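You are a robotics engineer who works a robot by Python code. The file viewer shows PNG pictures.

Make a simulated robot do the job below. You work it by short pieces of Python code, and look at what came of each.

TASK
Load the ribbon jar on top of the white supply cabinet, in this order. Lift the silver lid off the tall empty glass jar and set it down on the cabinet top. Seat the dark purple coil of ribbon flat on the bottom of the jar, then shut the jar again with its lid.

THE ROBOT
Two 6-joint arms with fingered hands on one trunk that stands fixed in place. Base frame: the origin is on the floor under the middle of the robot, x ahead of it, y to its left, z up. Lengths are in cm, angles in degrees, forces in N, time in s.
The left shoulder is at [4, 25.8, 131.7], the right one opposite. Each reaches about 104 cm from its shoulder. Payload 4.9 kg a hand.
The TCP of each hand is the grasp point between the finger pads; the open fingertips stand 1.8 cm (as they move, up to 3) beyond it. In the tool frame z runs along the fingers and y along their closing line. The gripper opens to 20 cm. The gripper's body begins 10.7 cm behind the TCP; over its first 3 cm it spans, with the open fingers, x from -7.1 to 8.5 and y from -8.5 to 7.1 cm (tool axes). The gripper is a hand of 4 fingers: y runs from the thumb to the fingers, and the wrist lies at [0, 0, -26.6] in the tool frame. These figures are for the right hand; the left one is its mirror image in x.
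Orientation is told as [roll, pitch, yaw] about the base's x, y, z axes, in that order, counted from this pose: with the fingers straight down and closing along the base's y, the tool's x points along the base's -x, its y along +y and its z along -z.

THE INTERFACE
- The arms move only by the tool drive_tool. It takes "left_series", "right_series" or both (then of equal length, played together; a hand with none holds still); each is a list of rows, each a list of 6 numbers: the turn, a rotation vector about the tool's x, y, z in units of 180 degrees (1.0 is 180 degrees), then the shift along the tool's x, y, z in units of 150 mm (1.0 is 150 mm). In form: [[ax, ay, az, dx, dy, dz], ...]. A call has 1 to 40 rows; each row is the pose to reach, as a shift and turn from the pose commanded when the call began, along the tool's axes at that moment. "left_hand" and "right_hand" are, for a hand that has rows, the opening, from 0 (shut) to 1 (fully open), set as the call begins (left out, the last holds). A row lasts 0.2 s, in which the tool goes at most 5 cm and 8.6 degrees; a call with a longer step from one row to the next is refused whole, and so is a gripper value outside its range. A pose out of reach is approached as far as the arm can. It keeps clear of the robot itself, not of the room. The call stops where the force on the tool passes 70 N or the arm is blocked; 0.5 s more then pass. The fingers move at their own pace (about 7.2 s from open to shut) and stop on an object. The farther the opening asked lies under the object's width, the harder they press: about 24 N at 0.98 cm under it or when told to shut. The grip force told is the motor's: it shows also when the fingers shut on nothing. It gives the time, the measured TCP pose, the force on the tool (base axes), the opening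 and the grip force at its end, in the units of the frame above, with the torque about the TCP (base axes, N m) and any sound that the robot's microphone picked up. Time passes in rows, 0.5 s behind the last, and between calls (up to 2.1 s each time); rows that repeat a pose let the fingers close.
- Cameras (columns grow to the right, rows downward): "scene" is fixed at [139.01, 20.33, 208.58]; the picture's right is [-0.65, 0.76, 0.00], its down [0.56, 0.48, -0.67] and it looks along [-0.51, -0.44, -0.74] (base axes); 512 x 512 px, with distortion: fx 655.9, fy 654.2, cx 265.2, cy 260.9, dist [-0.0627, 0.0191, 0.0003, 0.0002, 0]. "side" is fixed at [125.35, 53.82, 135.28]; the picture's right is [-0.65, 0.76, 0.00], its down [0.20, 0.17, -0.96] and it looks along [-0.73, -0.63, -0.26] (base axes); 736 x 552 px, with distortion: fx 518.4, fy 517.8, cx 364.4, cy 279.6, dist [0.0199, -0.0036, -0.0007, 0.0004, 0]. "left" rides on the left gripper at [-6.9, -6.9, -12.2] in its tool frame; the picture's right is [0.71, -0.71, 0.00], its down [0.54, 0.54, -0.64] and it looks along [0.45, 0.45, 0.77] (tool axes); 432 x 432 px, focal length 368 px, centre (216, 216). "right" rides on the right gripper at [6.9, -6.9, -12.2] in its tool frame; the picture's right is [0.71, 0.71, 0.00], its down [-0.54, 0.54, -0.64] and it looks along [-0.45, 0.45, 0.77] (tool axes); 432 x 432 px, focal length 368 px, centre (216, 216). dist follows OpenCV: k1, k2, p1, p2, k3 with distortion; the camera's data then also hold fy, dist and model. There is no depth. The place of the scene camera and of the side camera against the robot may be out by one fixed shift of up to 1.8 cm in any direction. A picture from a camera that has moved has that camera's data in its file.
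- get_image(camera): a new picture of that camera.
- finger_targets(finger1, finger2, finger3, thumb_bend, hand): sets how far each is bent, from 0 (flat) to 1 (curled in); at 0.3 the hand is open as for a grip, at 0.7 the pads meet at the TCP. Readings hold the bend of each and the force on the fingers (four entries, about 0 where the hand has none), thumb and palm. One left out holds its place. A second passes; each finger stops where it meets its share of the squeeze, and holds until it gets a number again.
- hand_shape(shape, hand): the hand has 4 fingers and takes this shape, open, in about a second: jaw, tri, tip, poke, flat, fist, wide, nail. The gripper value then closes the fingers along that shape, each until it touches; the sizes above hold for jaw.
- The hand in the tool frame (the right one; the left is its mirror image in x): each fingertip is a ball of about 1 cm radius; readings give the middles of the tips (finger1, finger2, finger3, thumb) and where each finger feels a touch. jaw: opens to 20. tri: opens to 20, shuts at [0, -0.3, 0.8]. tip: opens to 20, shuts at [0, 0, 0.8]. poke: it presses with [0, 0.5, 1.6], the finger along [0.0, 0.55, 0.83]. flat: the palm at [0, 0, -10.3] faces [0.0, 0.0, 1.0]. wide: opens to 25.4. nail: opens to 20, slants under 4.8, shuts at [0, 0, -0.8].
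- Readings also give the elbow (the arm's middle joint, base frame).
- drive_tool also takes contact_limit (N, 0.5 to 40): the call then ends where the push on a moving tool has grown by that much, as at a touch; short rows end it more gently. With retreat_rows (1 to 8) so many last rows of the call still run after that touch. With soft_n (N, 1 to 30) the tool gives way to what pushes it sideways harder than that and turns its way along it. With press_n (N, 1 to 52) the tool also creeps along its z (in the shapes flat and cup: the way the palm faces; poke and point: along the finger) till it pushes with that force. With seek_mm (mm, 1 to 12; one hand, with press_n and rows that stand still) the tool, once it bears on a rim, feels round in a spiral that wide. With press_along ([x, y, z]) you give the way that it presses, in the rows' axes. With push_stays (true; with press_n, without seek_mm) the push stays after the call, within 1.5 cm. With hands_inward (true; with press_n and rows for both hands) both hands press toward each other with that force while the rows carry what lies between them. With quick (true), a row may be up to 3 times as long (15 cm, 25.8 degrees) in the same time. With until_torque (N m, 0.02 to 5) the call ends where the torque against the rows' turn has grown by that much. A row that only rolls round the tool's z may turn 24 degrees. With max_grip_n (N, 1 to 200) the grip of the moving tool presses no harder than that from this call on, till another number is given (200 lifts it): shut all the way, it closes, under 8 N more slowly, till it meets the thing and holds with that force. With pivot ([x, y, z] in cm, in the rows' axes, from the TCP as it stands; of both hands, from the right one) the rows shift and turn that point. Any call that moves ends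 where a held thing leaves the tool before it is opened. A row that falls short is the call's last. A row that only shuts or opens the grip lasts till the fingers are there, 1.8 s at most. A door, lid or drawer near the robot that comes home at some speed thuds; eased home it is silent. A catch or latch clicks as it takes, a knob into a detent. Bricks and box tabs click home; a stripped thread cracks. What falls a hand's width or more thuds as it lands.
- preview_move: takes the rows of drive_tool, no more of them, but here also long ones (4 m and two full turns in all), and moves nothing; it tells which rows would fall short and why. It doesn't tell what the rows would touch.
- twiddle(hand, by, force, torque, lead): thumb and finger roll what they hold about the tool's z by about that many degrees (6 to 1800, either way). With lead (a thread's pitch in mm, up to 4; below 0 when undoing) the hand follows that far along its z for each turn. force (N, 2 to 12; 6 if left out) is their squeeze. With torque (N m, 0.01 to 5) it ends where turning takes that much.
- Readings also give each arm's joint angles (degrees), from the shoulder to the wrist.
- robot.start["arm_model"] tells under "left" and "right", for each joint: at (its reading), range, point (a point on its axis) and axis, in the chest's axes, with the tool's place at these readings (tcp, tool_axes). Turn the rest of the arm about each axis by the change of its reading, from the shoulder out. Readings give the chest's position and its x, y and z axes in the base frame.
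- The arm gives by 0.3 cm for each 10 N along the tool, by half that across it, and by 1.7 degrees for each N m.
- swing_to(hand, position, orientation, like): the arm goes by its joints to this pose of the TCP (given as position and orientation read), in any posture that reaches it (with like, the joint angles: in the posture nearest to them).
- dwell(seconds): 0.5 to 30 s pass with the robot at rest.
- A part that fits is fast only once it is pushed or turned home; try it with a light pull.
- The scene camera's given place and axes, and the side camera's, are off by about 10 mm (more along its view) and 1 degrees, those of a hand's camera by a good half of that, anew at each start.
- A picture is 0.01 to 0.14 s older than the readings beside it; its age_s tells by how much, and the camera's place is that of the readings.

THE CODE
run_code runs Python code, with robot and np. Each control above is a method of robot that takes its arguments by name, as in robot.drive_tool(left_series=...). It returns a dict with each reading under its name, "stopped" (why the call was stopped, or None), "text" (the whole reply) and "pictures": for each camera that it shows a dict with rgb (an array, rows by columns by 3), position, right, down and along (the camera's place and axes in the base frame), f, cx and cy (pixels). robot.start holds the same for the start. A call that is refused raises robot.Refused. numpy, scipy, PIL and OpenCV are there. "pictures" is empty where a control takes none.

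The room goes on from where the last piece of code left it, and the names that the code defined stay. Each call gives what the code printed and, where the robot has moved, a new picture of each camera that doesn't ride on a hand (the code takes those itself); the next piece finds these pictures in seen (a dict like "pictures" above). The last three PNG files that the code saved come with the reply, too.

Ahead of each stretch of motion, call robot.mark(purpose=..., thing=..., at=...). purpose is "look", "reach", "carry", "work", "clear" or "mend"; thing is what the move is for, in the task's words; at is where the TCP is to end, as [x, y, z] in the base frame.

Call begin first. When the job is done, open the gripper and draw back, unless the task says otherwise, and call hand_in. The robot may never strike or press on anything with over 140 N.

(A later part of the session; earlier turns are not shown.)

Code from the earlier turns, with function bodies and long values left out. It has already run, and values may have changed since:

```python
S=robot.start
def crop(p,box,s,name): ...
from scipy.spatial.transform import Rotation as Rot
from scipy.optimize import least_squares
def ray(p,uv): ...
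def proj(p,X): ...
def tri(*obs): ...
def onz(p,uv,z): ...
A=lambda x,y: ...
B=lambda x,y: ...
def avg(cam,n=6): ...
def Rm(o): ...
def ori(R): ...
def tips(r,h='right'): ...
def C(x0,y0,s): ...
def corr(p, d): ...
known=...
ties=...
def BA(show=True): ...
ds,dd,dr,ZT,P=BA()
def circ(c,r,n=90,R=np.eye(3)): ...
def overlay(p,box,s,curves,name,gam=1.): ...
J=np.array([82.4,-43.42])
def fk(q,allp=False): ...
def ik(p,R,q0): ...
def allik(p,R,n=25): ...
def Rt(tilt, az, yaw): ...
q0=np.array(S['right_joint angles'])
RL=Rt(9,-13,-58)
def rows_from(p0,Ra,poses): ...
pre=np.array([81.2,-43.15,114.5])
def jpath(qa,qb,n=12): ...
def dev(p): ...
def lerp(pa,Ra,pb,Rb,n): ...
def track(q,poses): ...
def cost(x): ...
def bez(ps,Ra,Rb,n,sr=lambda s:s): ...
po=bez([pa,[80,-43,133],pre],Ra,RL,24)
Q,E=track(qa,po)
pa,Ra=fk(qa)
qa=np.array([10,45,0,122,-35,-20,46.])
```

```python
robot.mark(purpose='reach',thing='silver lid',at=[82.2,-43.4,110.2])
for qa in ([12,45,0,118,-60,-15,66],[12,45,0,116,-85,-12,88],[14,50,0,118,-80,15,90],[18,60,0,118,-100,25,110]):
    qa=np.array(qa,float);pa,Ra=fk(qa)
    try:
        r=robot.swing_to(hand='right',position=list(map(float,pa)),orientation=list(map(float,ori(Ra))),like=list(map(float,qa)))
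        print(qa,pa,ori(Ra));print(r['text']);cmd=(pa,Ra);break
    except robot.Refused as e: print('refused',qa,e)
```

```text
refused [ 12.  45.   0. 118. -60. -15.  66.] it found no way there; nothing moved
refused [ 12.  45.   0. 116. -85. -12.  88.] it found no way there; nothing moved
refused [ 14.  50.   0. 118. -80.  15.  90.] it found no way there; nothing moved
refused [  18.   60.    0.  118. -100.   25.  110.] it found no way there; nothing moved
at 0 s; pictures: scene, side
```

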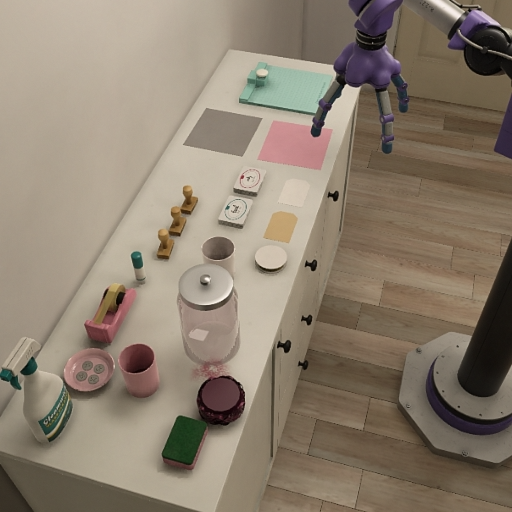

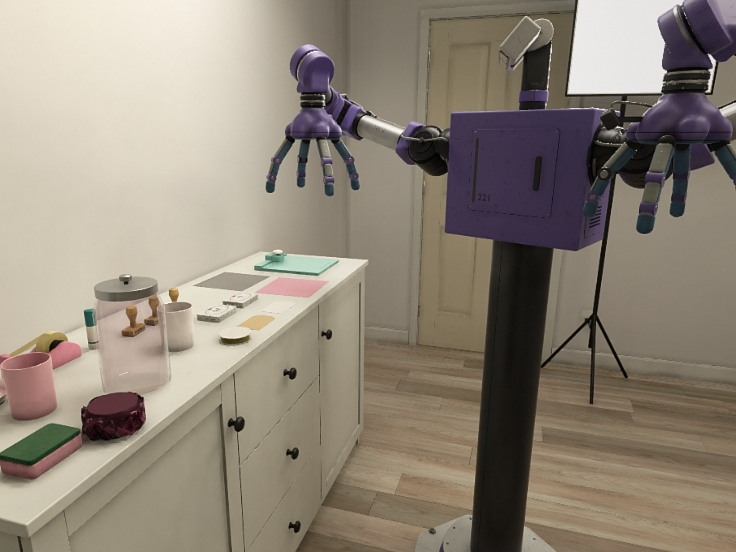

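```python
p0=np.array(S['right_position']);Rs=Rm(S['right_orientation'])
qa=np.array([12,45,0,118,-60,-20,66.]);pa,Ra=fk(qa)
leg1=[(p,R) for p,R,_ in jpath(q0,qa,21)[1:]]
leg2=bez([pa,[80,-43,133],pre],Ra,RL,20)
print(track(qa,leg2)[0][:6])
print(robot.preview_move(right_series=rows_from(p0,Rs,leg1))['text'])
print(robot.preview_move(right_series=rows_from(p0,Rs,leg1+leg2))['text'])
```

```text
[[ 12.94  46.4    0.   118.9  -34.96 -21.57  44.48]
 [ 14.46  47.17   0.   119.44 -13.42 -25.56  27.35]
 [ 16.56  47.14   0.   119.54   3.6  -31.39  15.18]
 [ 19.22  46.27   0.   119.19  16.77 -38.59   6.92]
 [ 22.35  44.6    0.   118.35  26.95 -46.83   1.52]
 [ 25.81  42.29   0.   117.    34.79 -55.78  -1.77]]
every row is in reach
right fingertips at the last pose, as now bent (base frame): [[72.3, -32.1, 135.3], [62.9, -32.2, 147.6], [63.6, -47.6, 147.9], [73.0, -47.6, 135.6]]
every row is in reach
right fingertips at the last pose, as now bent (base frame): [[75.6, -34.0, 112.4], [90.5, -37.5, 114.8], [87.0, -52.5, 114.8], [72.1, -49.1, 112.4]]
at 0 s; pictures: scene, side
```

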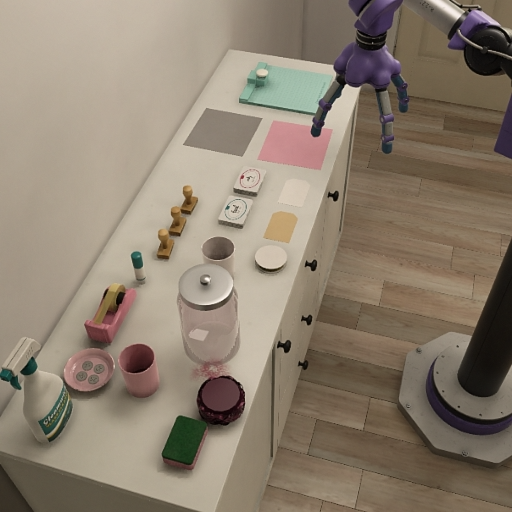

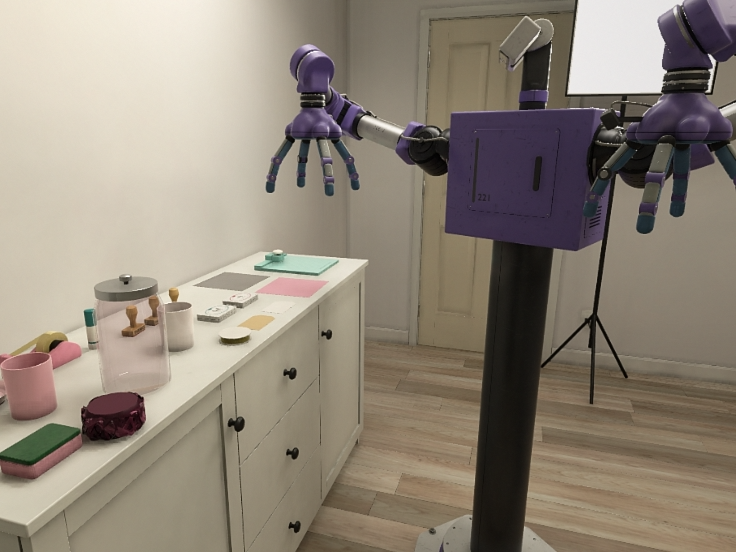

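```python
cmd=(p0,Rs)
def steps(poses,start=None):
    ps=[start or cmd]+list(poses)
    return max(np.linalg.norm(ps[i+1][0]-ps[i][0]) for i in range(len(ps)-1)),max(np.degrees(Rot.from_matrix(ps[i][1].T@ps[i+1][1]).magnitude()) for i in range(len(ps)-1))
def show(r):
    print('stopped:',r['stopped']);print('\n'.join(l for l in r['text'].split('\n') if not l.startswith(('left','chest'))))
def go(poses,quiet=False,**kw):
    global cmd,r
    r=robot.drive_tool(right_series=rows_from(*cmd,poses),**kw)
    cmd=poses[-1] if not r['stopped'] else (np.array(r['right_position']),Rm(r['right_orientation']))
    if not quiet: show(r)
    print('err',np.array(r['right_position'])-poses[-1][0],np.degrees(Rot.from_matrix(Rm(r['right_orientation'])@poses[-1][1].T).as_rotvec()))
    return r
def prev(poses): return robot.preview_move(right_series=rows_from(*cmd,poses))['text']
qa=np.array([8,45,0,118,-55,-20,62.]);pa,Ra=fk(qa)
leg1=[(p,R) for p,R,_ in jpath(q0,qa,26)[1:]]
t=prev(leg1+bez([pa,[80,-43,130],pre],Ra,RL,15));print(t,steps(leg1))
if t.startswith('every row') and steps(leg1)[1]<8.5:
    robot.mark(purpose='reach',thing='silver lid',at=[82.2,-43.4,110.2])
    go(leg1,right_hand=0.25)
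```

```text
every row is in reach
right fingertips at the last pose, as now bent (base frame): [[75.6, -34.0, 112.4], [90.5, -37.5, 114.8], [87.0, -52.5, 114.8], [72.1, -49.1, 112.4]] (np.float64(2.72436392802686), np.float64(7.452977514015196))
stopped: None
t: 5.7
right_position: [68.31, -39.86, 136.19]
right_orientation: [131.5, -37.4, -115.6]
right_force: [0.6, 0.0, 0.6]
right_torque: [-0.02, 0.02, -0.01]
right_opening: 4.97
right_grasp_force: 0.1
right_shape: jaw
right_bend: [0.6, 0.6, 0.6, 0.6]
right_finger forces: [0.0, 0.1, 0.0, 0.0, 0.0, 0.0]
right_fingertips: [[3.44, 0.02, 0.77], [0.0, 3.45, 0.85], [-3.36, 0.01, 0.77], [0.0, -3.55, 0.76]]
right_joint angles: [8.0, 44.7, 0.0, 118.0, -54.1, -20.0, 60.7]
right_elbow: [11.28, -52.37, 106.07]
right joints allow a turn about the tool's z of: [110.0, -230.0]
err [ 0.13  0.11 -0.06] [-0.19  0.2  -0.3 ]
at 6 s; pictures: scene, side
```

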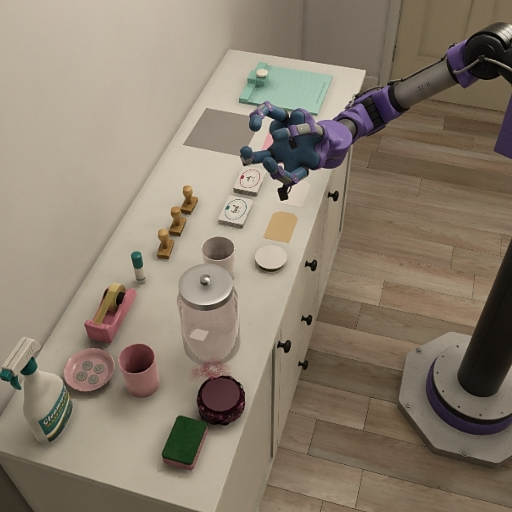

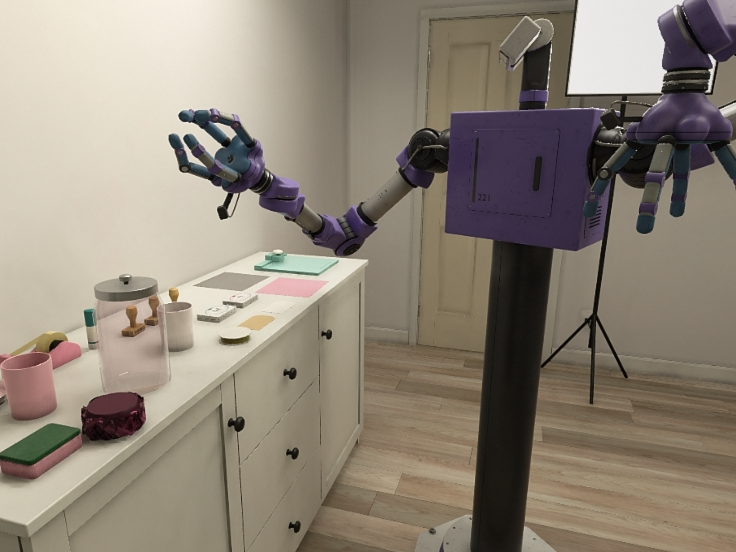

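```python
snap={}
def snapit(n): snap[n]=dict(r=r,s=avg('scene',4)[0],d=avg('side',4)[0],h=avg('right',3)[0]);return snap[n]
snapit('mid')
pre=np.array([81.6,-43.25,114.0])
leg2=bez([pa,[80,-43,130],pre],Ra,RL,24,sr=lambda s:.6*s+.4*s*s*(3-2*s))
t=prev(leg2);print(t,steps(leg2))
if t.startswith('every row') and steps(leg2)[1]<8.5:
    go(leg2);z=snapit('pre')
    T=tips(r)
    cur=[circ([*J,107.6],5.5),circ([*J,109],1.15,30),T]
    overlay(corr(z['h'],dr),(0,0,432,432),2,cur,'a.png');overlay(corr(z['d'],dd),(60,130,220,310),6,cur,'b.png');overlay(corr(z['s'],ds),(140,170,280,330),6,cur,'c.png')
```

```text
every row is in reach
right fingertips at the last pose, as now bent (base frame): [[79.9, -40.5, 112.7], [84.6, -41.5, 113.5], [83.5, -46.2, 113.5], [78.8, -45.2, 112.7]] (np.float64(1.3252917743873756), np.float64(5.679528209812658))
stopped: None
t: 11.0
right_position: [81.42, -43.38, 113.82]
right_orientation: [6.3, -6.3, -58.3]
right_force: [-1.1, -0.1, -0.1]
right_torque: [0.01, -0.02, -0.01]
right_opening: 4.97
right_grasp_force: 0.2
right_shape: jaw
right_bend: [0.6, 0.6, 0.6, 0.6]
right_finger forces: [0.1, 0.0, 0.1, 0.0, 0.1, 0.0]
right_fingertips: [[3.44, 0.02, 0.77], [0.03, 3.51, 0.81], [-3.36, 0.01, 0.77], [0.0, -3.55, 0.76]]
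right_joint angles: [79.1, 13.2, 0.0, 32.9, 49.4, -129.9, 2.8]
right_elbow: [40.65, -34.27, 128.13]
right joints allow a turn about the tool's z of: [170.0, -170.0]
err [-0.18 -0.13 -0.18] [-0.    0.1   0.04]
at 11 s; pictures: scene, side, a.png, b.png, c.png
```

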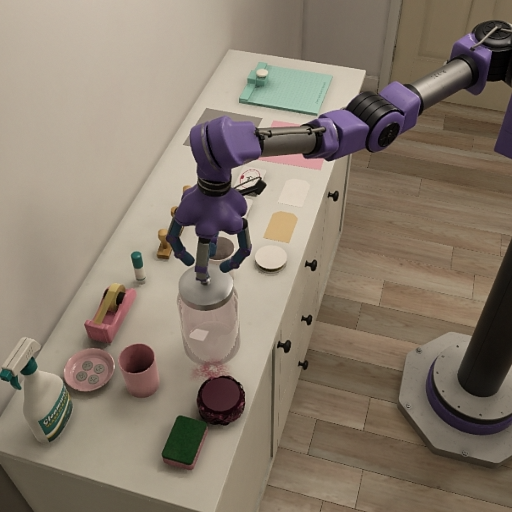

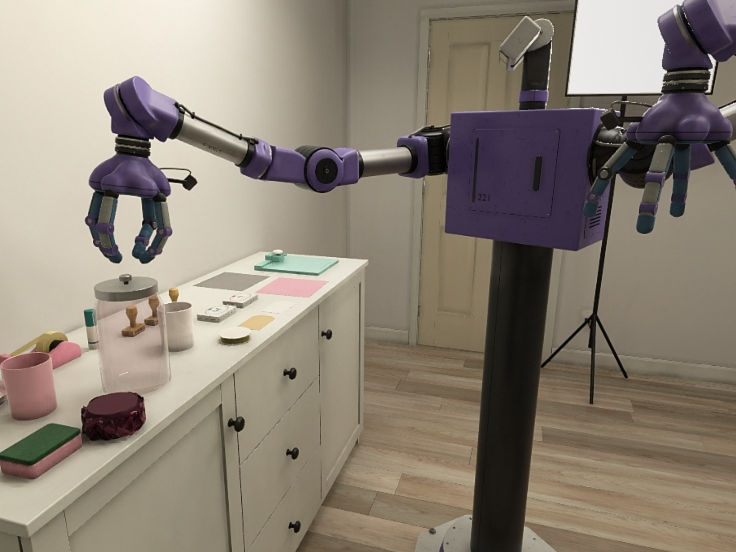

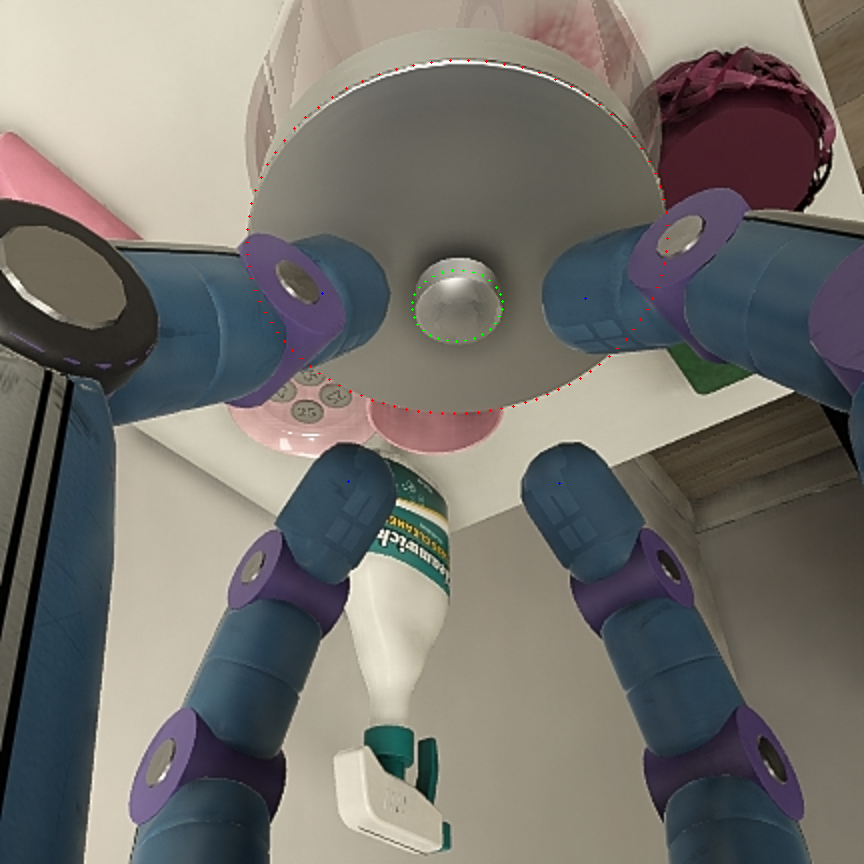

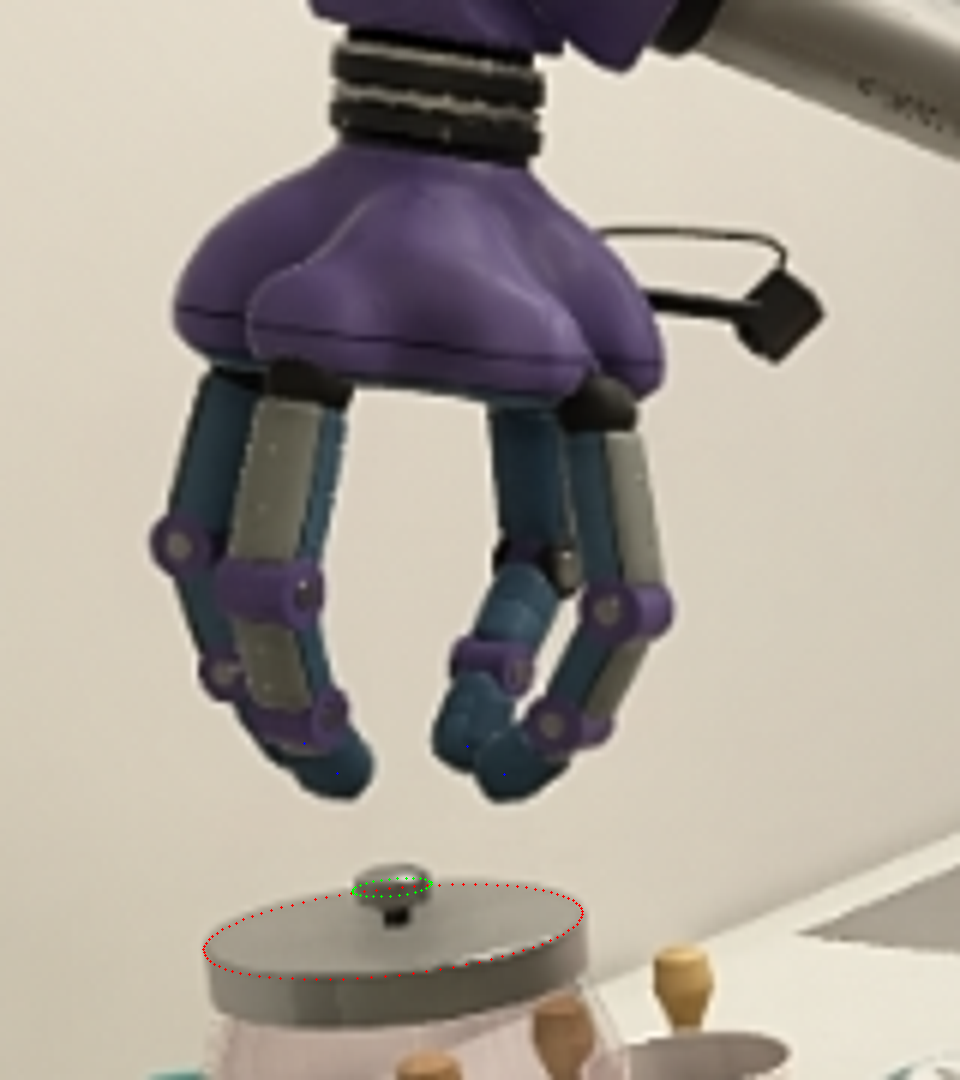

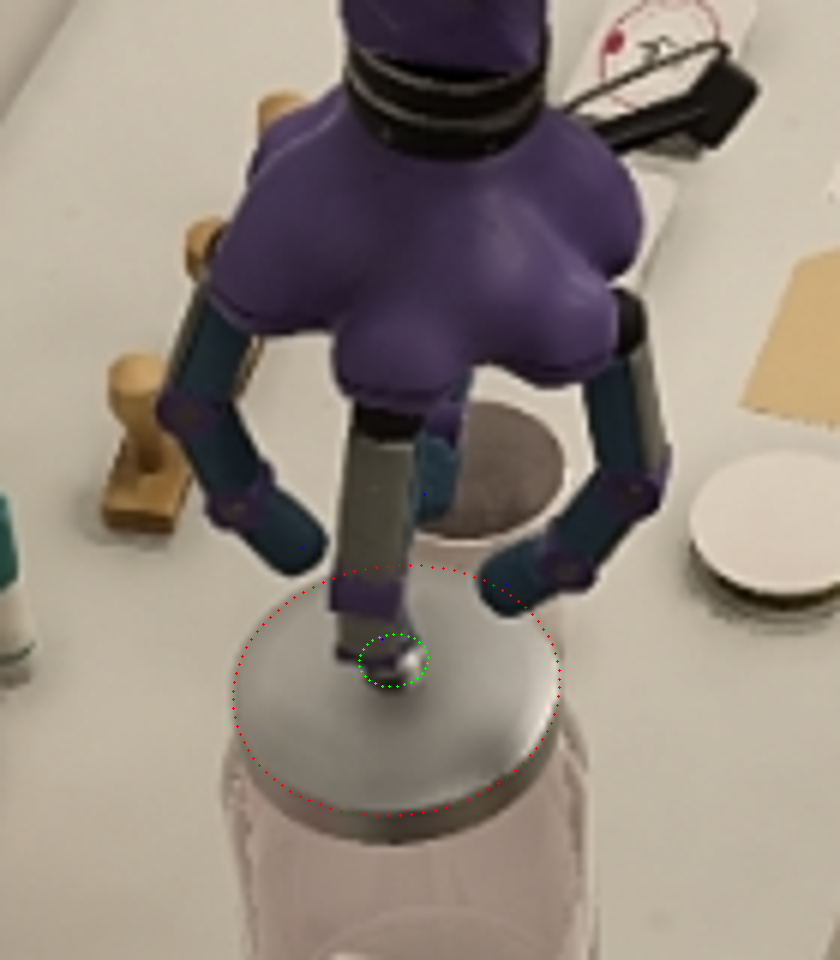

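```python
z=snap['pre'];T=tips(z['r']);h=C(0,0,2);d4=C(60,130,6);s4=C(140,170,6)
known+=[('r',z['h'],h(597,297),T[0]),('r',z['h'],h(565,485),T[1]),('r',z['h'],h(353,484),T[2]),('r',z['h'],h(334,290),T[3]),
('d',z['d'],d4(506,769),T[0]),('d',z['d'],d4(341,767),T[1]),('d',z['d'],d4(462,742),T[3]),
('s',z['s'],s4(508,587),T[0]),('s',z['s'],s4(298,546),T[2])]
ties['knob'][1].append(('r',z['h'],h(458,303)))
# lid centre from its outline in the hand picture
c=proj(corr(z['h'],dr),[*J,107.6])[0];ties['lid'][1].append(('r',z['h'],tuple(c+[0,0.2])))
ds,dd,dr,ZT,P=BA()
```

```text
[-0.24  0.31  0.68 -0.15 -0.25 -1.04] [-0.21  0.14 -0.2  -0.47  0.07 -0.49] [ 0.22  0.24 -0.02 -0.57 -0.24  0.71] table 86.05209183641844 0.12096036869786944 rms 0.5748285082091426 max 2.3349826102729594
tag1 [ 49.31 -56.43  86.07] [0.13 0.15 0.13]
tag2 [ 46.48 -50.05  86.04] [0.12 0.14 0.12]
pink1 [ 17.7  -61.07  86.05] [0.27 0.27 0.13]
pink2 [ 25.73 -78.29  86.05] [0.28 0.31 0.13]
pink3 [  8.14 -86.9   86.06] [0.35 0.36 0.13]
pink4 [ -0.11 -69.83  86.05] [0.34 0.31 0.13]
g1 [ 27.59 -82.55  86.06] [0.28 0.33 0.13]
g2 [  34.7  -100.22   86.06] [0.29 0.39 0.13]
g3 [  16.59 -107.75   86.05] [0.36 0.44 0.13]
g4 [  9.35 -90.18  86.05] [0.35 0.38 0.13]
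corner [110.84 -16.73  86.03] [0.09 0.21 0.13]
stain [ 87.1  -39.13  86.06] [0.13 0.15 0.13]
spot [ 72.47 -40.96  86.05] [0.12 0.14 0.13]
spool [ 54.41 -49.52  87.8 ] [0.11 0.13 0.12]
cup [ 66.04 -56.11  96.08] [0.11 0.13 0.11]
coil [ 92.53 -31.36  90.69] [0.1  0.15 0.13]
knob [ 82.29 -43.53 108.91] [0.06 0.05 0.08]
lid [ 82.41 -43.57 107.52] [0.06 0.05 0.08]
pcup [ 99.62 -47.93  96.18] [0.1  0.21 0.16]
cabknob [ 64.1  -36.04  71.88] [0.12 0.15 0.15]
cabknob2 [ 10.65 -59.51  71.78] [0.47 0.41 0.36]
at 11 s; pictures: none, as the robot has not moved
```

```python
J=np.array([82.35,-43.55]);K=P['coil'][:2]
g=np.array([*J,108.92])-0.8*RL[:,2];print(g)
robot.mark(purpose='reach',thing='silver lid',at=list(map(float,g)))
go(lerp(*cmd,g+[.12,.1,.15],RL,6),right_hand=0.17,contact_limit=5,max_grip_n=12)
print(tips(r))
def views(n,cur=(),bd=(60,130,220,310),bs=(140,170,280,330),s=6):
    z=snapit(n);cur=list(cur)+[tips(r)]
    overlay(corr(z['h'],dr),(0,0,432,432),2,cur,'a.png');overlay(corr(z['d'],dd),bd,s,cur,'b.png');overlay(corr(z['s'],ds),bs,s,cur,'c.png')
    return z
z=views('g0',bd=(70,220,190,320),bs=(160,230,260,330),s=8)
```

```text
[ 82.23 -43.52 109.71]
stopped: None
t: 13.0
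right_position: [82.27, -43.59, 109.91]
right_orientation: [6.4, -6.5, -58.4]
right_force: [-0.6, -0.1, 0.5]
right_torque: [-0.02, 0.02, 0.03]
right_opening: 3.42
right_grasp_force: 0.0
right_shape: jaw
right_bend: [0.63, 0.63, 0.63, 0.63]
right_finger forces: [0.0, 0.0, 0.0, 0.0, 0.3, 0.0]
right_fingertips: [[2.73, -0.02, 0.74], [-0.05, 2.73, 0.87], [-2.73, 0.05, 0.8], [-0.04, -2.71, 0.76]]
right_touch: [-, -, -, [0.57, -2.84, 1.93]]
right_joint angles: [77.6, 13.2, 0.0, 29.7, 44.8, -122.2, -1.9]
right_elbow: [40.26, -34.34, 127.04]
right joints allow a turn about the tool's z of: [170.0, -170.0]
err [-0.08 -0.17  0.05] [-0.12 -0.09 -0.04]
[[ 80.95 -41.32 108.87]
 [ 84.72 -42.21 109.36]
 [ 83.86 -45.9  109.43]
 [ 80.13 -45.09 108.86]]
at 13 s; pictures: scene, side, a.png, b.png, c.png
```

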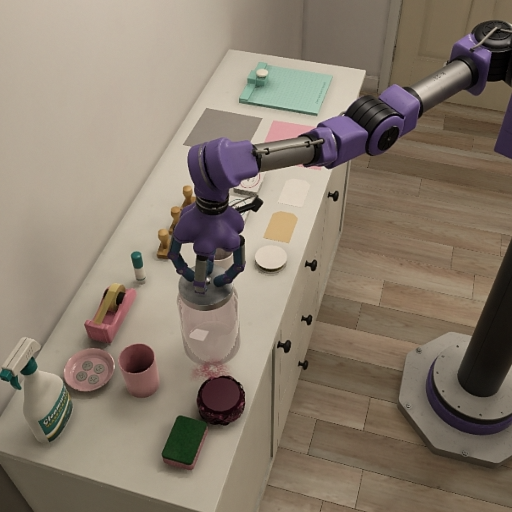

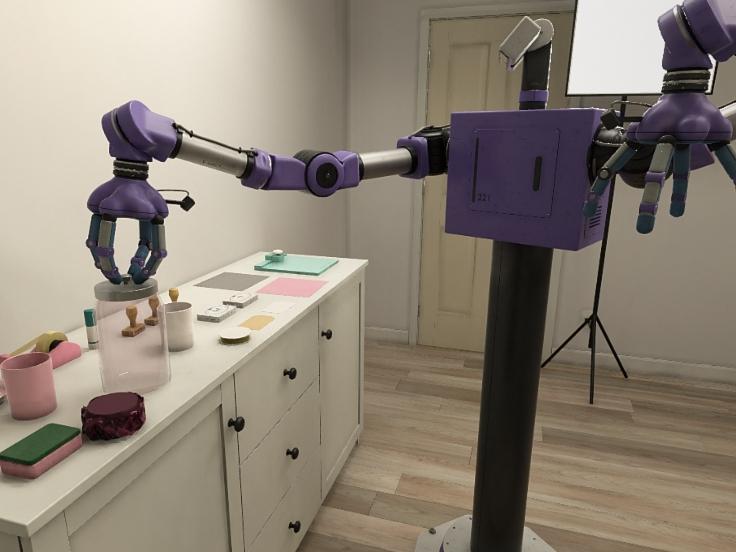

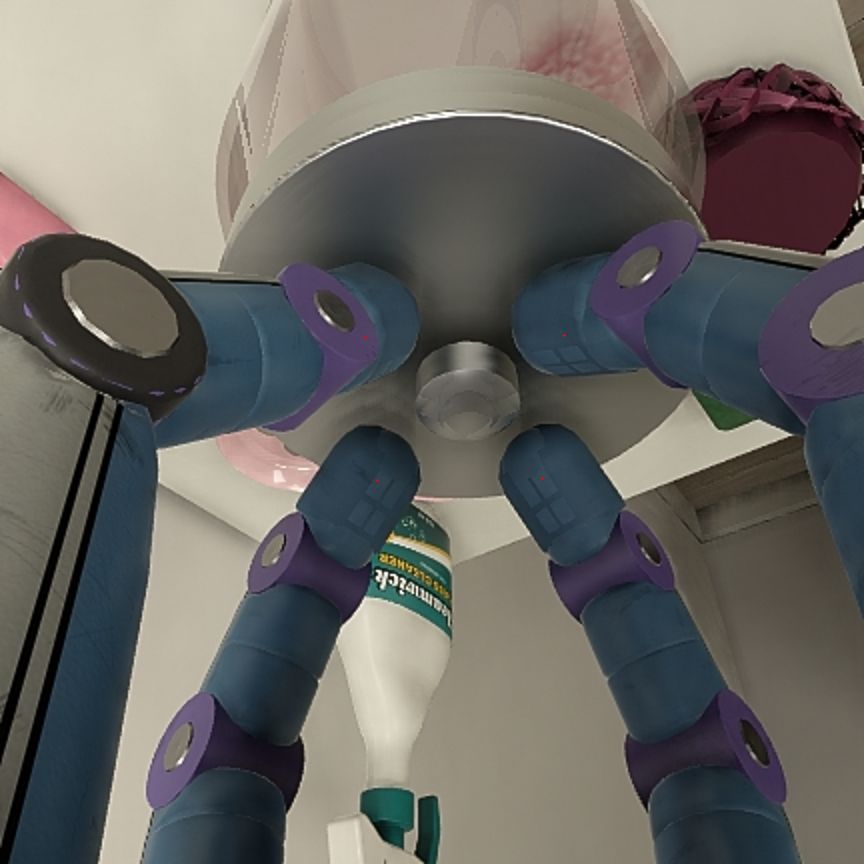

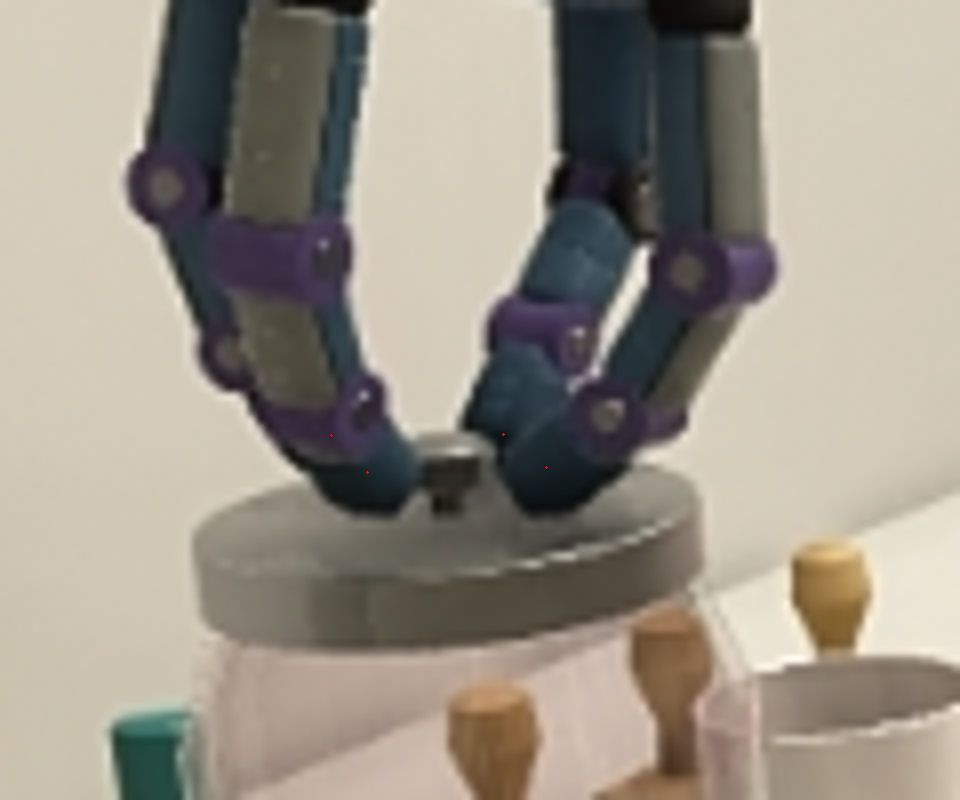

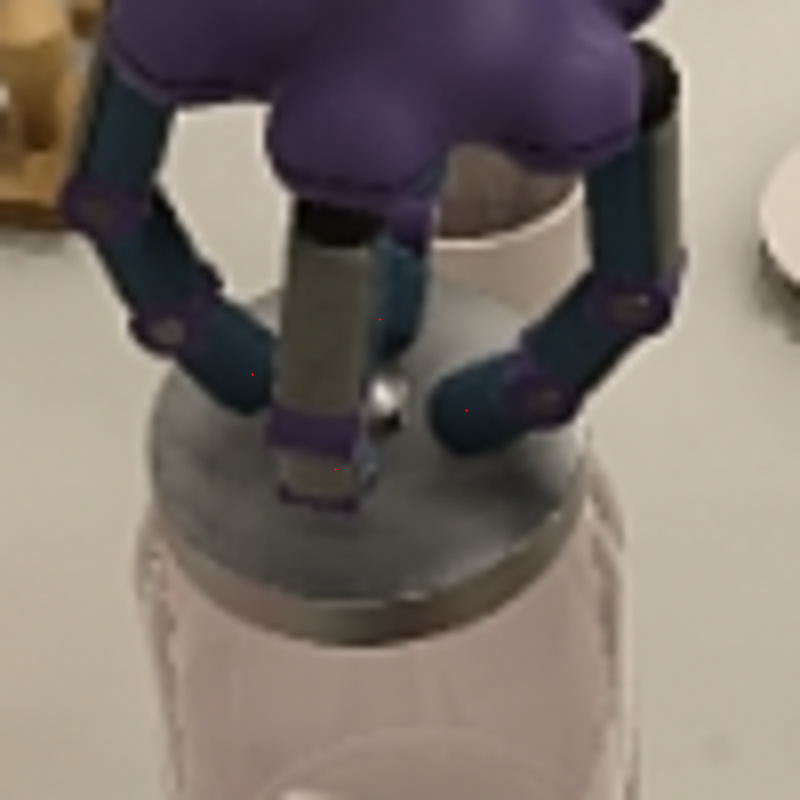

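```python
go([cmd]*3,right_hand=0.0,max_grip_n=14)
print(tips(r));lid_pick=(np.array(r['right_position']),Rm(r['right_orientation']));lid_cmd=cmd
z=views('g1',bd=(70,220,190,320),bs=(160,230,260,330),s=8)
```

```text
stopped: None
t: 14.7
right_position: [82.28, -43.52, 109.57]
right_orientation: [6.4, -6.5, -58.4]
right_force: [0.0, 0.2, 0.0]
right_mean force: [-0.11, -0.02, 0.41]
right_torque: [0.01, 0.03, 0.01]
right_opening: 1.64
right_grasp_force: 10.0
right_shape: jaw
right_bend: [0.67, 0.66, 0.67, 0.67]
right_finger forces: [9.3, 10.5, 8.0, 0.1, 10.9, 0.0]
right_fingertips: [[1.75, 0.05, 0.81], [-0.09, 1.85, 0.82], [-1.78, 0.02, 0.81], [0.03, -1.66, 0.8]]
right_touch: [[1.12, 0.04, 0.95], [-0.05, 1.23, 0.77], [-1.07, -0.12, 0.65], [0.05, -1.02, 0.84]]
right_joint angles: [77.5, 13.2, 0.0, 29.8, 44.9, -122.2, -1.9]
right_elbow: [40.29, -34.45, 126.97]
right joints allow a turn about the tool's z of: [170.0, -170.0]
err [-0.07 -0.1  -0.29] [-0.12 -0.09 -0.04]
[[ 81.54 -42.04 108.58]
 [ 84.01 -42.64 108.98]
 [ 83.35 -45.05 108.97]
 [ 80.99 -44.41 108.59]]
at 15 s; pictures: scene, side, a.png, b.png, c.png
```

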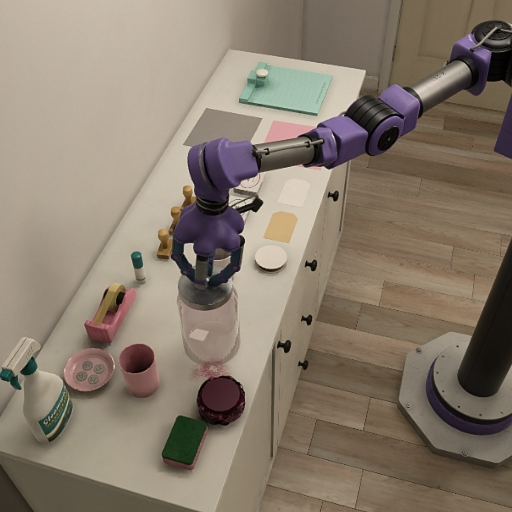

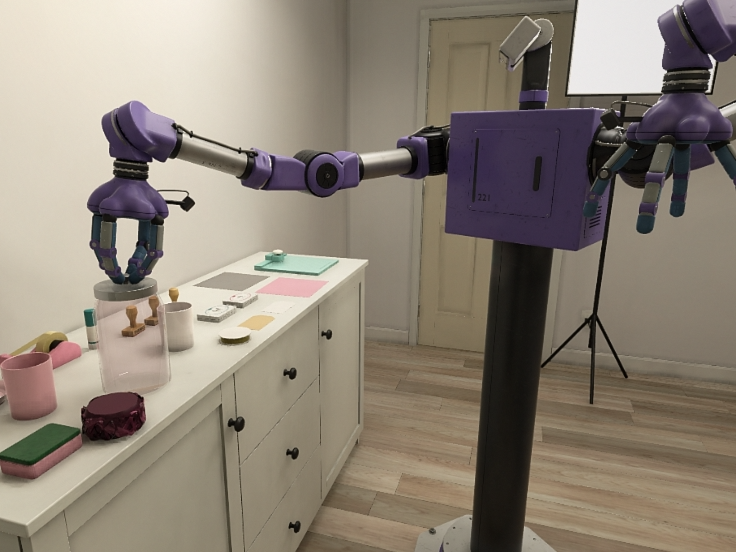

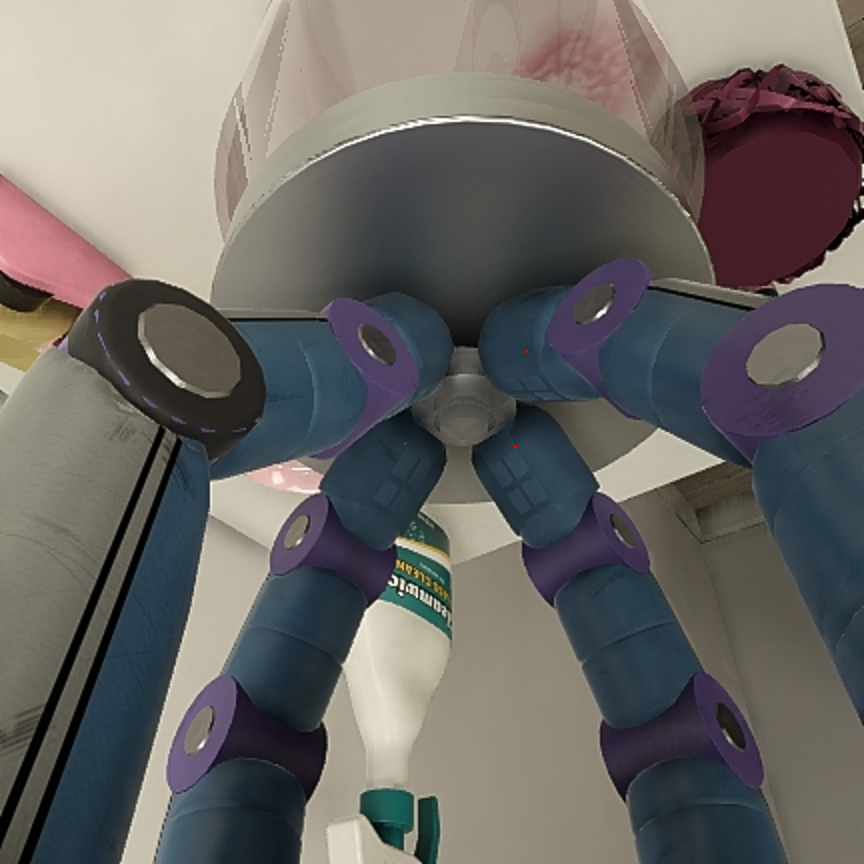

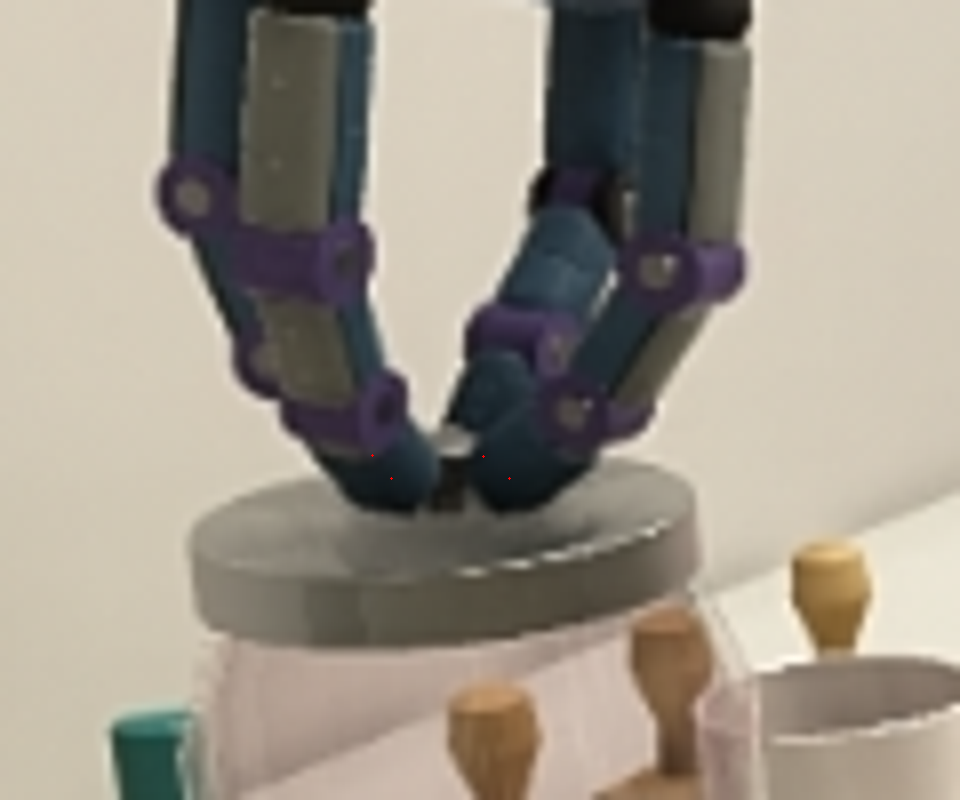

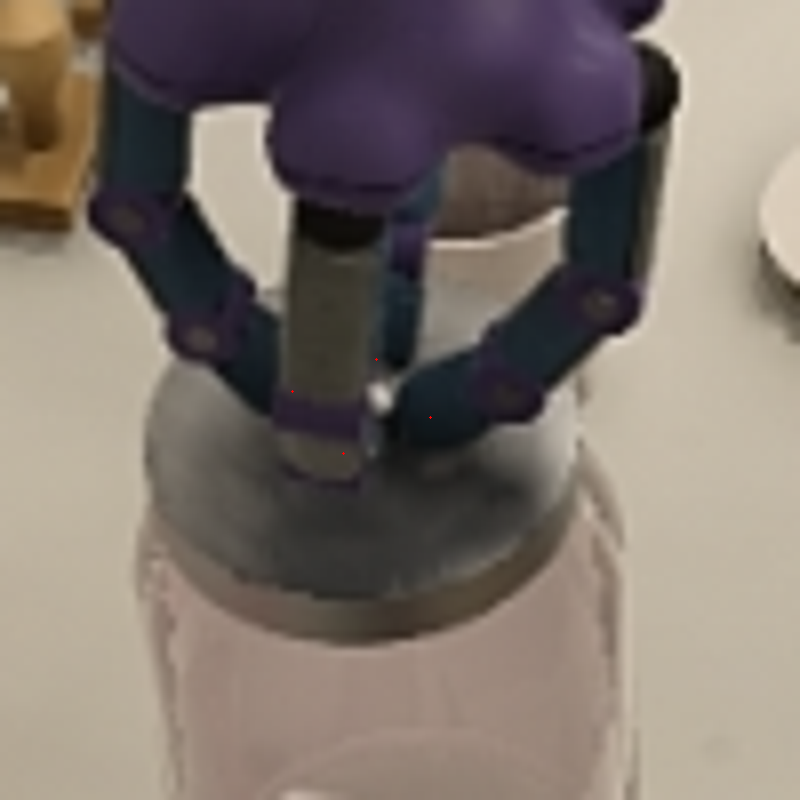

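```python
LP=np.array([66.3,-45.0])
robot.mark(purpose='carry',thing='silver lid',at=[66.2,-45.0,89.9])
up=cmd[0]+[0,0,3.2]
go(lerp(*cmd,up,RL,7))
z=views('lift',bd=(70,220,190,400),bs=(160,230,260,380),s=6)
po=bez([up,[68,-44.8,up[2]+.5],[66.2,-45,up[2]-1],[66.2,-45,104],[66.2,-45,91.5]],RL,RL,20)
Q,E=track(r['right_joint angles'],po)
for (p,R),q,e in zip(po,Q,E): print(p,q,round(e,2))
print(prev(po))
```

```text
stopped: None
t: 16.4
right_position: [82.39, -43.58, 112.83]
right_orientation: [6.4, -6.5, -58.3]
right_force: [0.1, -0.4, -1.4]
right_torque: [0.01, -0.01, -0.01]
right_opening: 1.63
right_grasp_force: 14.0
right_shape: jaw
right_bend: [0.67, 0.67, 0.67, 0.67]
right_finger forces: [12.4, 13.7, 10.9, 0.0, 14.2, 0.0]
right_fingertips: [[1.75, 0.05, 0.81], [-0.05, 1.77, 0.72], [-1.86, 0.01, 0.69], [0.03, -1.66, 0.8]]
right_touch: [[1.09, -0.03, 0.92], [-0.1, 1.2, 0.77], [-1.04, 0.06, 0.62], [-0.02, -0.99, 0.88]]
right_joint angles: [80.9, 13.1, 0.0, 28.0, 45.4, -124.4, -0.8]
right_elbow: [40.28, -34.23, 129.05]
right joints allow a turn about the tool's z of: [170.0, -170.0]
err [ 0.04 -0.16 -0.23] [-0.12 -0.09  0.06]
[ 79.66 -43.68 113.13] [  72.81   14.32    0.     43.87   57.29 -138.45    9.17] 0.0
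[ 77.32 -43.91 113.12] [  67.68   15.63    0.     53.68   67.21 -148.58   17.64] 0.0
[ 75.29 -44.1  113.03] [  63.9    16.88    0.     60.74   76.89 -157.61   26.13] 0.0
[ 73.55 -44.27 112.84] [  60.72   18.15    0.     66.14   84.85 -164.     32.85] 0.34
[ 72.07 -44.42 112.55] [  57.29   19.75    0.     71.2    87.71 -164.     34.03] 1.19
[ 70.82 -44.54 112.14] [  54.06   21.41    0.     75.76   90.67 -164.     35.4 ] 1.71
[ 69.77 -44.64 111.61] [  51.3    22.91    0.     79.38   93.3  -164.     36.72] 1.98
[ 68.91 -44.73 110.94] [  49.02   24.12    0.     82.06   95.36 -164.     37.82] 2.06
[ 68.22 -44.8  110.14] [  47.14   24.99    0.     83.95   96.76 -164.     38.64] 1.99
[ 67.66 -44.85 109.2 ] [  45.59   25.5     0.     85.18   97.53 -164.     39.17] 1.8
[ 67.22 -44.9  108.11] [  44.28   25.68    0.     85.87   97.71 -164.     39.43] 1.52
[ 66.89 -44.93 106.87] [  43.17   25.56    0.     86.1    97.4  -164.     39.45] 1.14
[ 66.64 -44.95 105.47] [  42.23   25.2     0.     85.94   96.68 -164.     39.27] 0.68
[ 66.47 -44.97 103.93] [  41.42   24.63    0.     85.42   95.64 -164.     38.94] 0.13
[ 66.35 -44.98 102.23] [  39.89   24.53    0.     85.34   90.98 -159.1    34.41] 0.0
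[ 66.27 -44.99 100.38] [  38.15   24.48    0.     85.2    86.09 -153.54   29.54] 0.0
[ 66.23 -45.    98.38] [  36.43   24.33    0.     84.82   81.6  -148.32   25.11] 0.0
[ 66.21 -45.    96.23] [  34.75   24.08    0.     84.17   77.35 -143.27   20.97] 0.0
[ 66.2  -45.    93.93] [  33.13   23.72    0.     83.23   73.26 -138.28   17.02] 0.0
[ 66.2 -45.   91.5] [  31.6    23.26    0.     81.99   69.31 -133.31   13.22] 0.0
right hand would fall short: row 4, 5, 6, 7, 8, 9, 10, 11, 12, 13, 14 (row 4: joint 5 at its end (1 is at the shoulder); short by 0.4 cm and 0.0 degrees; another posture of the arm reaches the last pose)
right fingertips at the last pose, as now bent (base frame): [[65.4, -43.6, 90.4], [67.8, -44.1, 90.8], [67.2, -46.6, 90.9], [64.9, -46.0, 90.4]]
at 16 s; pictures: scene, side, a.png, b.png, c.png
```

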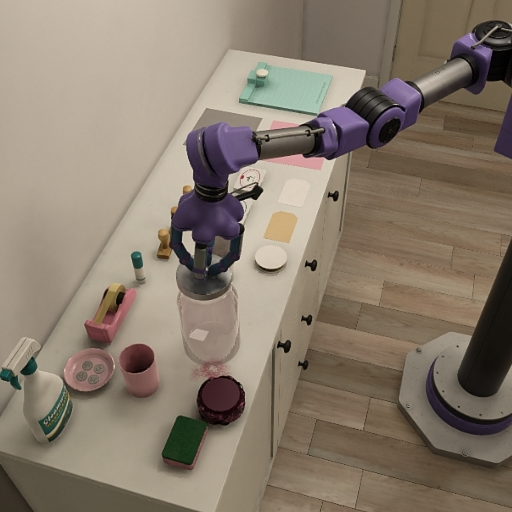

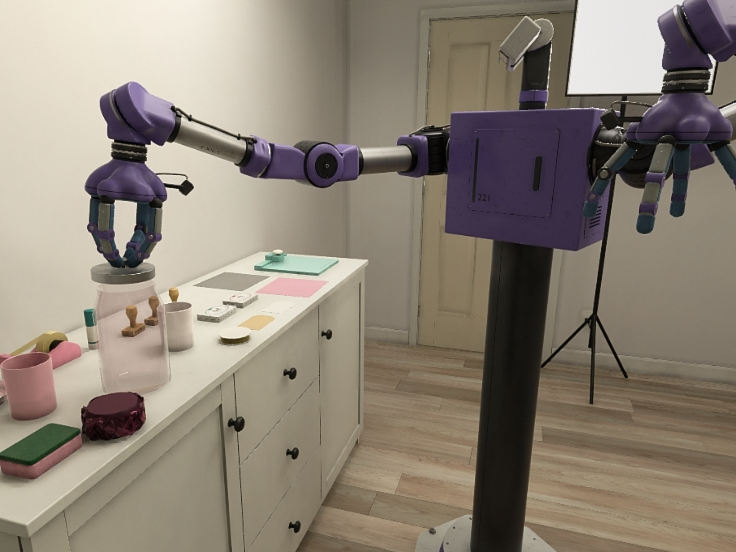

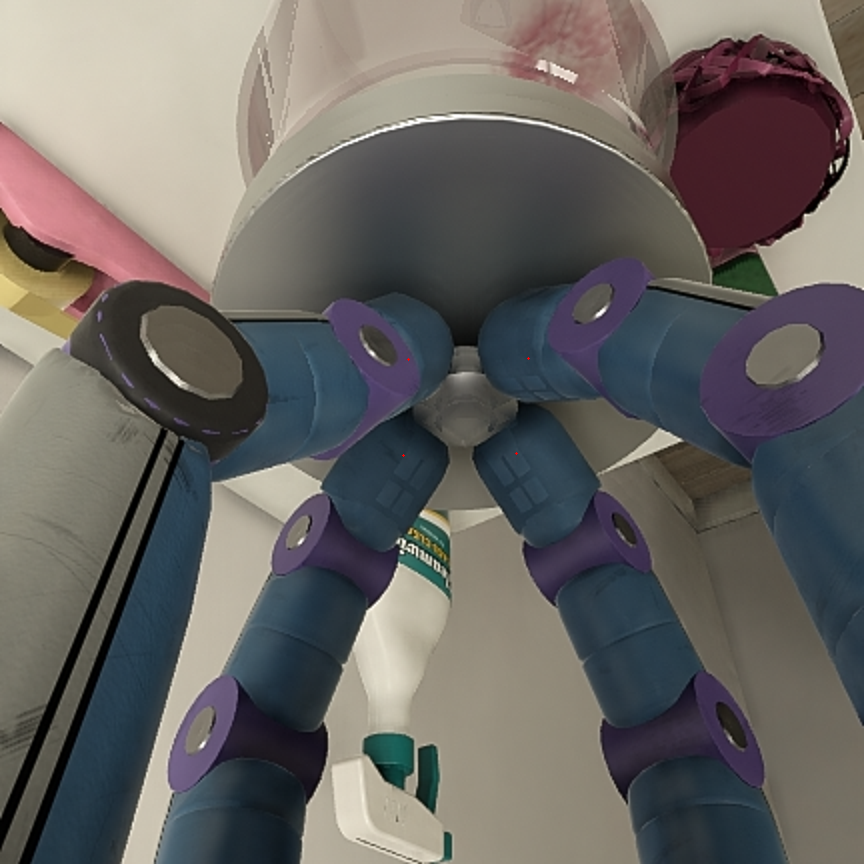

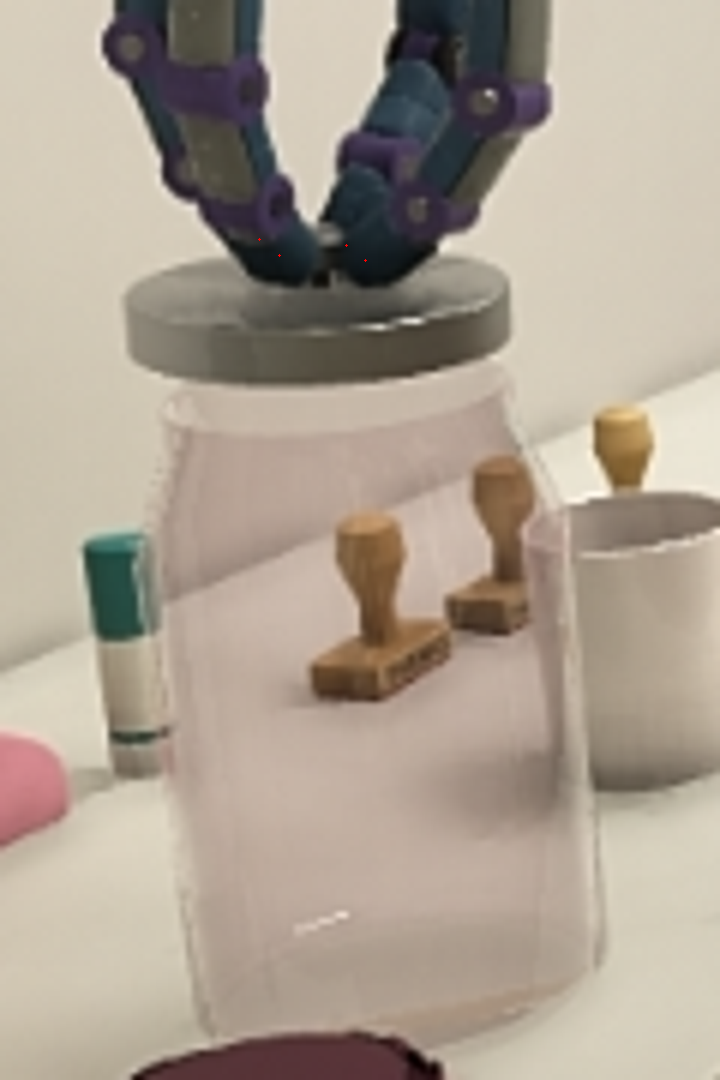

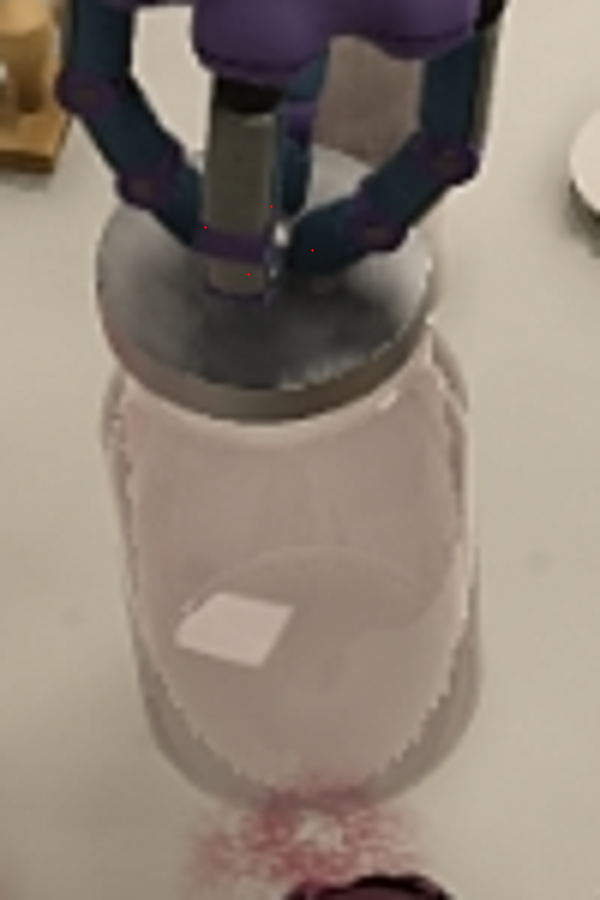

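```python
from scipy.spatial import cKDTree
def cdist(p,curve,uvs):
    c=proj(p,curve);out=[]
    for u in np.atleast_2d(uvs):
        d=c[1:]-c[:-1];t=np.clip(((u-c[:-1])*d).sum(1)/(d*d).sum(1),0,1);e=u-c[:-1]-t[:,None]*d;i=np.argmin((e*e).sum(1))
        out.append((d[i,0]*e[i,1]-d[i,1]*e[i,0])/np.linalg.norm(d[i]))
    return np.array(out)
def fitlid(obs,c0,rad=5.5):
    def f(x):
        R=Rot.from_rotvec([x[3],x[4],0],degrees=True).as_matrix()
        return np.concatenate([w*cdist(p,circ(x[:3]+R[:,2]*dz,rad,200,R),uv) for p,dz,uv,w in obs])
    o=least_squares(f,[*c0,0,0],diff_step=None);print('fit',o.x,'rms',np.sqrt(np.mean(o.fun**2)));return o.x
z=snap['lift'];d5=C(70,220,6);s5=C(160,230,6)
obs=[(corr(z['d'],dd),0,[d5(125,298),d5(160,323),d5(260,331),d5(370,327),d5(470,311),d5(510,288),d5(450,257),d5(200,261)],1),
(corr(z['d'],dd),-1.6,[d5(160,374),d5(260,384),d5(370,380),d5(470,363)],1),
(corr(z['s'],ds),0,[s5(97,280),s5(160,365),s5(265,390),s5(370,360),s5(432,275)],1),
(corr(z['h'],dr),0,[h(470,116),h(300,170),h(630,165),h(214,290),h(710,270),h(460,510),h(315,480),h(620,470)],.3)]
x=fitlid(obs,[*J,110.8]);Rl=Rot.from_rotvec([x[3],x[4],0],degrees=True).as_matrix()
cur=[circ(x[:3],5.5,90,Rl),circ(x[:3]-1.6*Rl[:,2],5.5,90,Rl),circ([*J,107.3],5.1)]
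overlay(corr(z['h'],dr),(0,0,432,432),2,cur,'a.png');overlay(corr(z['d'],dd),(70,240,190,320),8,cur,'b.png')
```

```text
fit [ 82.47 -43.6  110.76  -1.73  -2.59] rms 0.320532417665035
at 16 s; pictures: a.png, b.png
```

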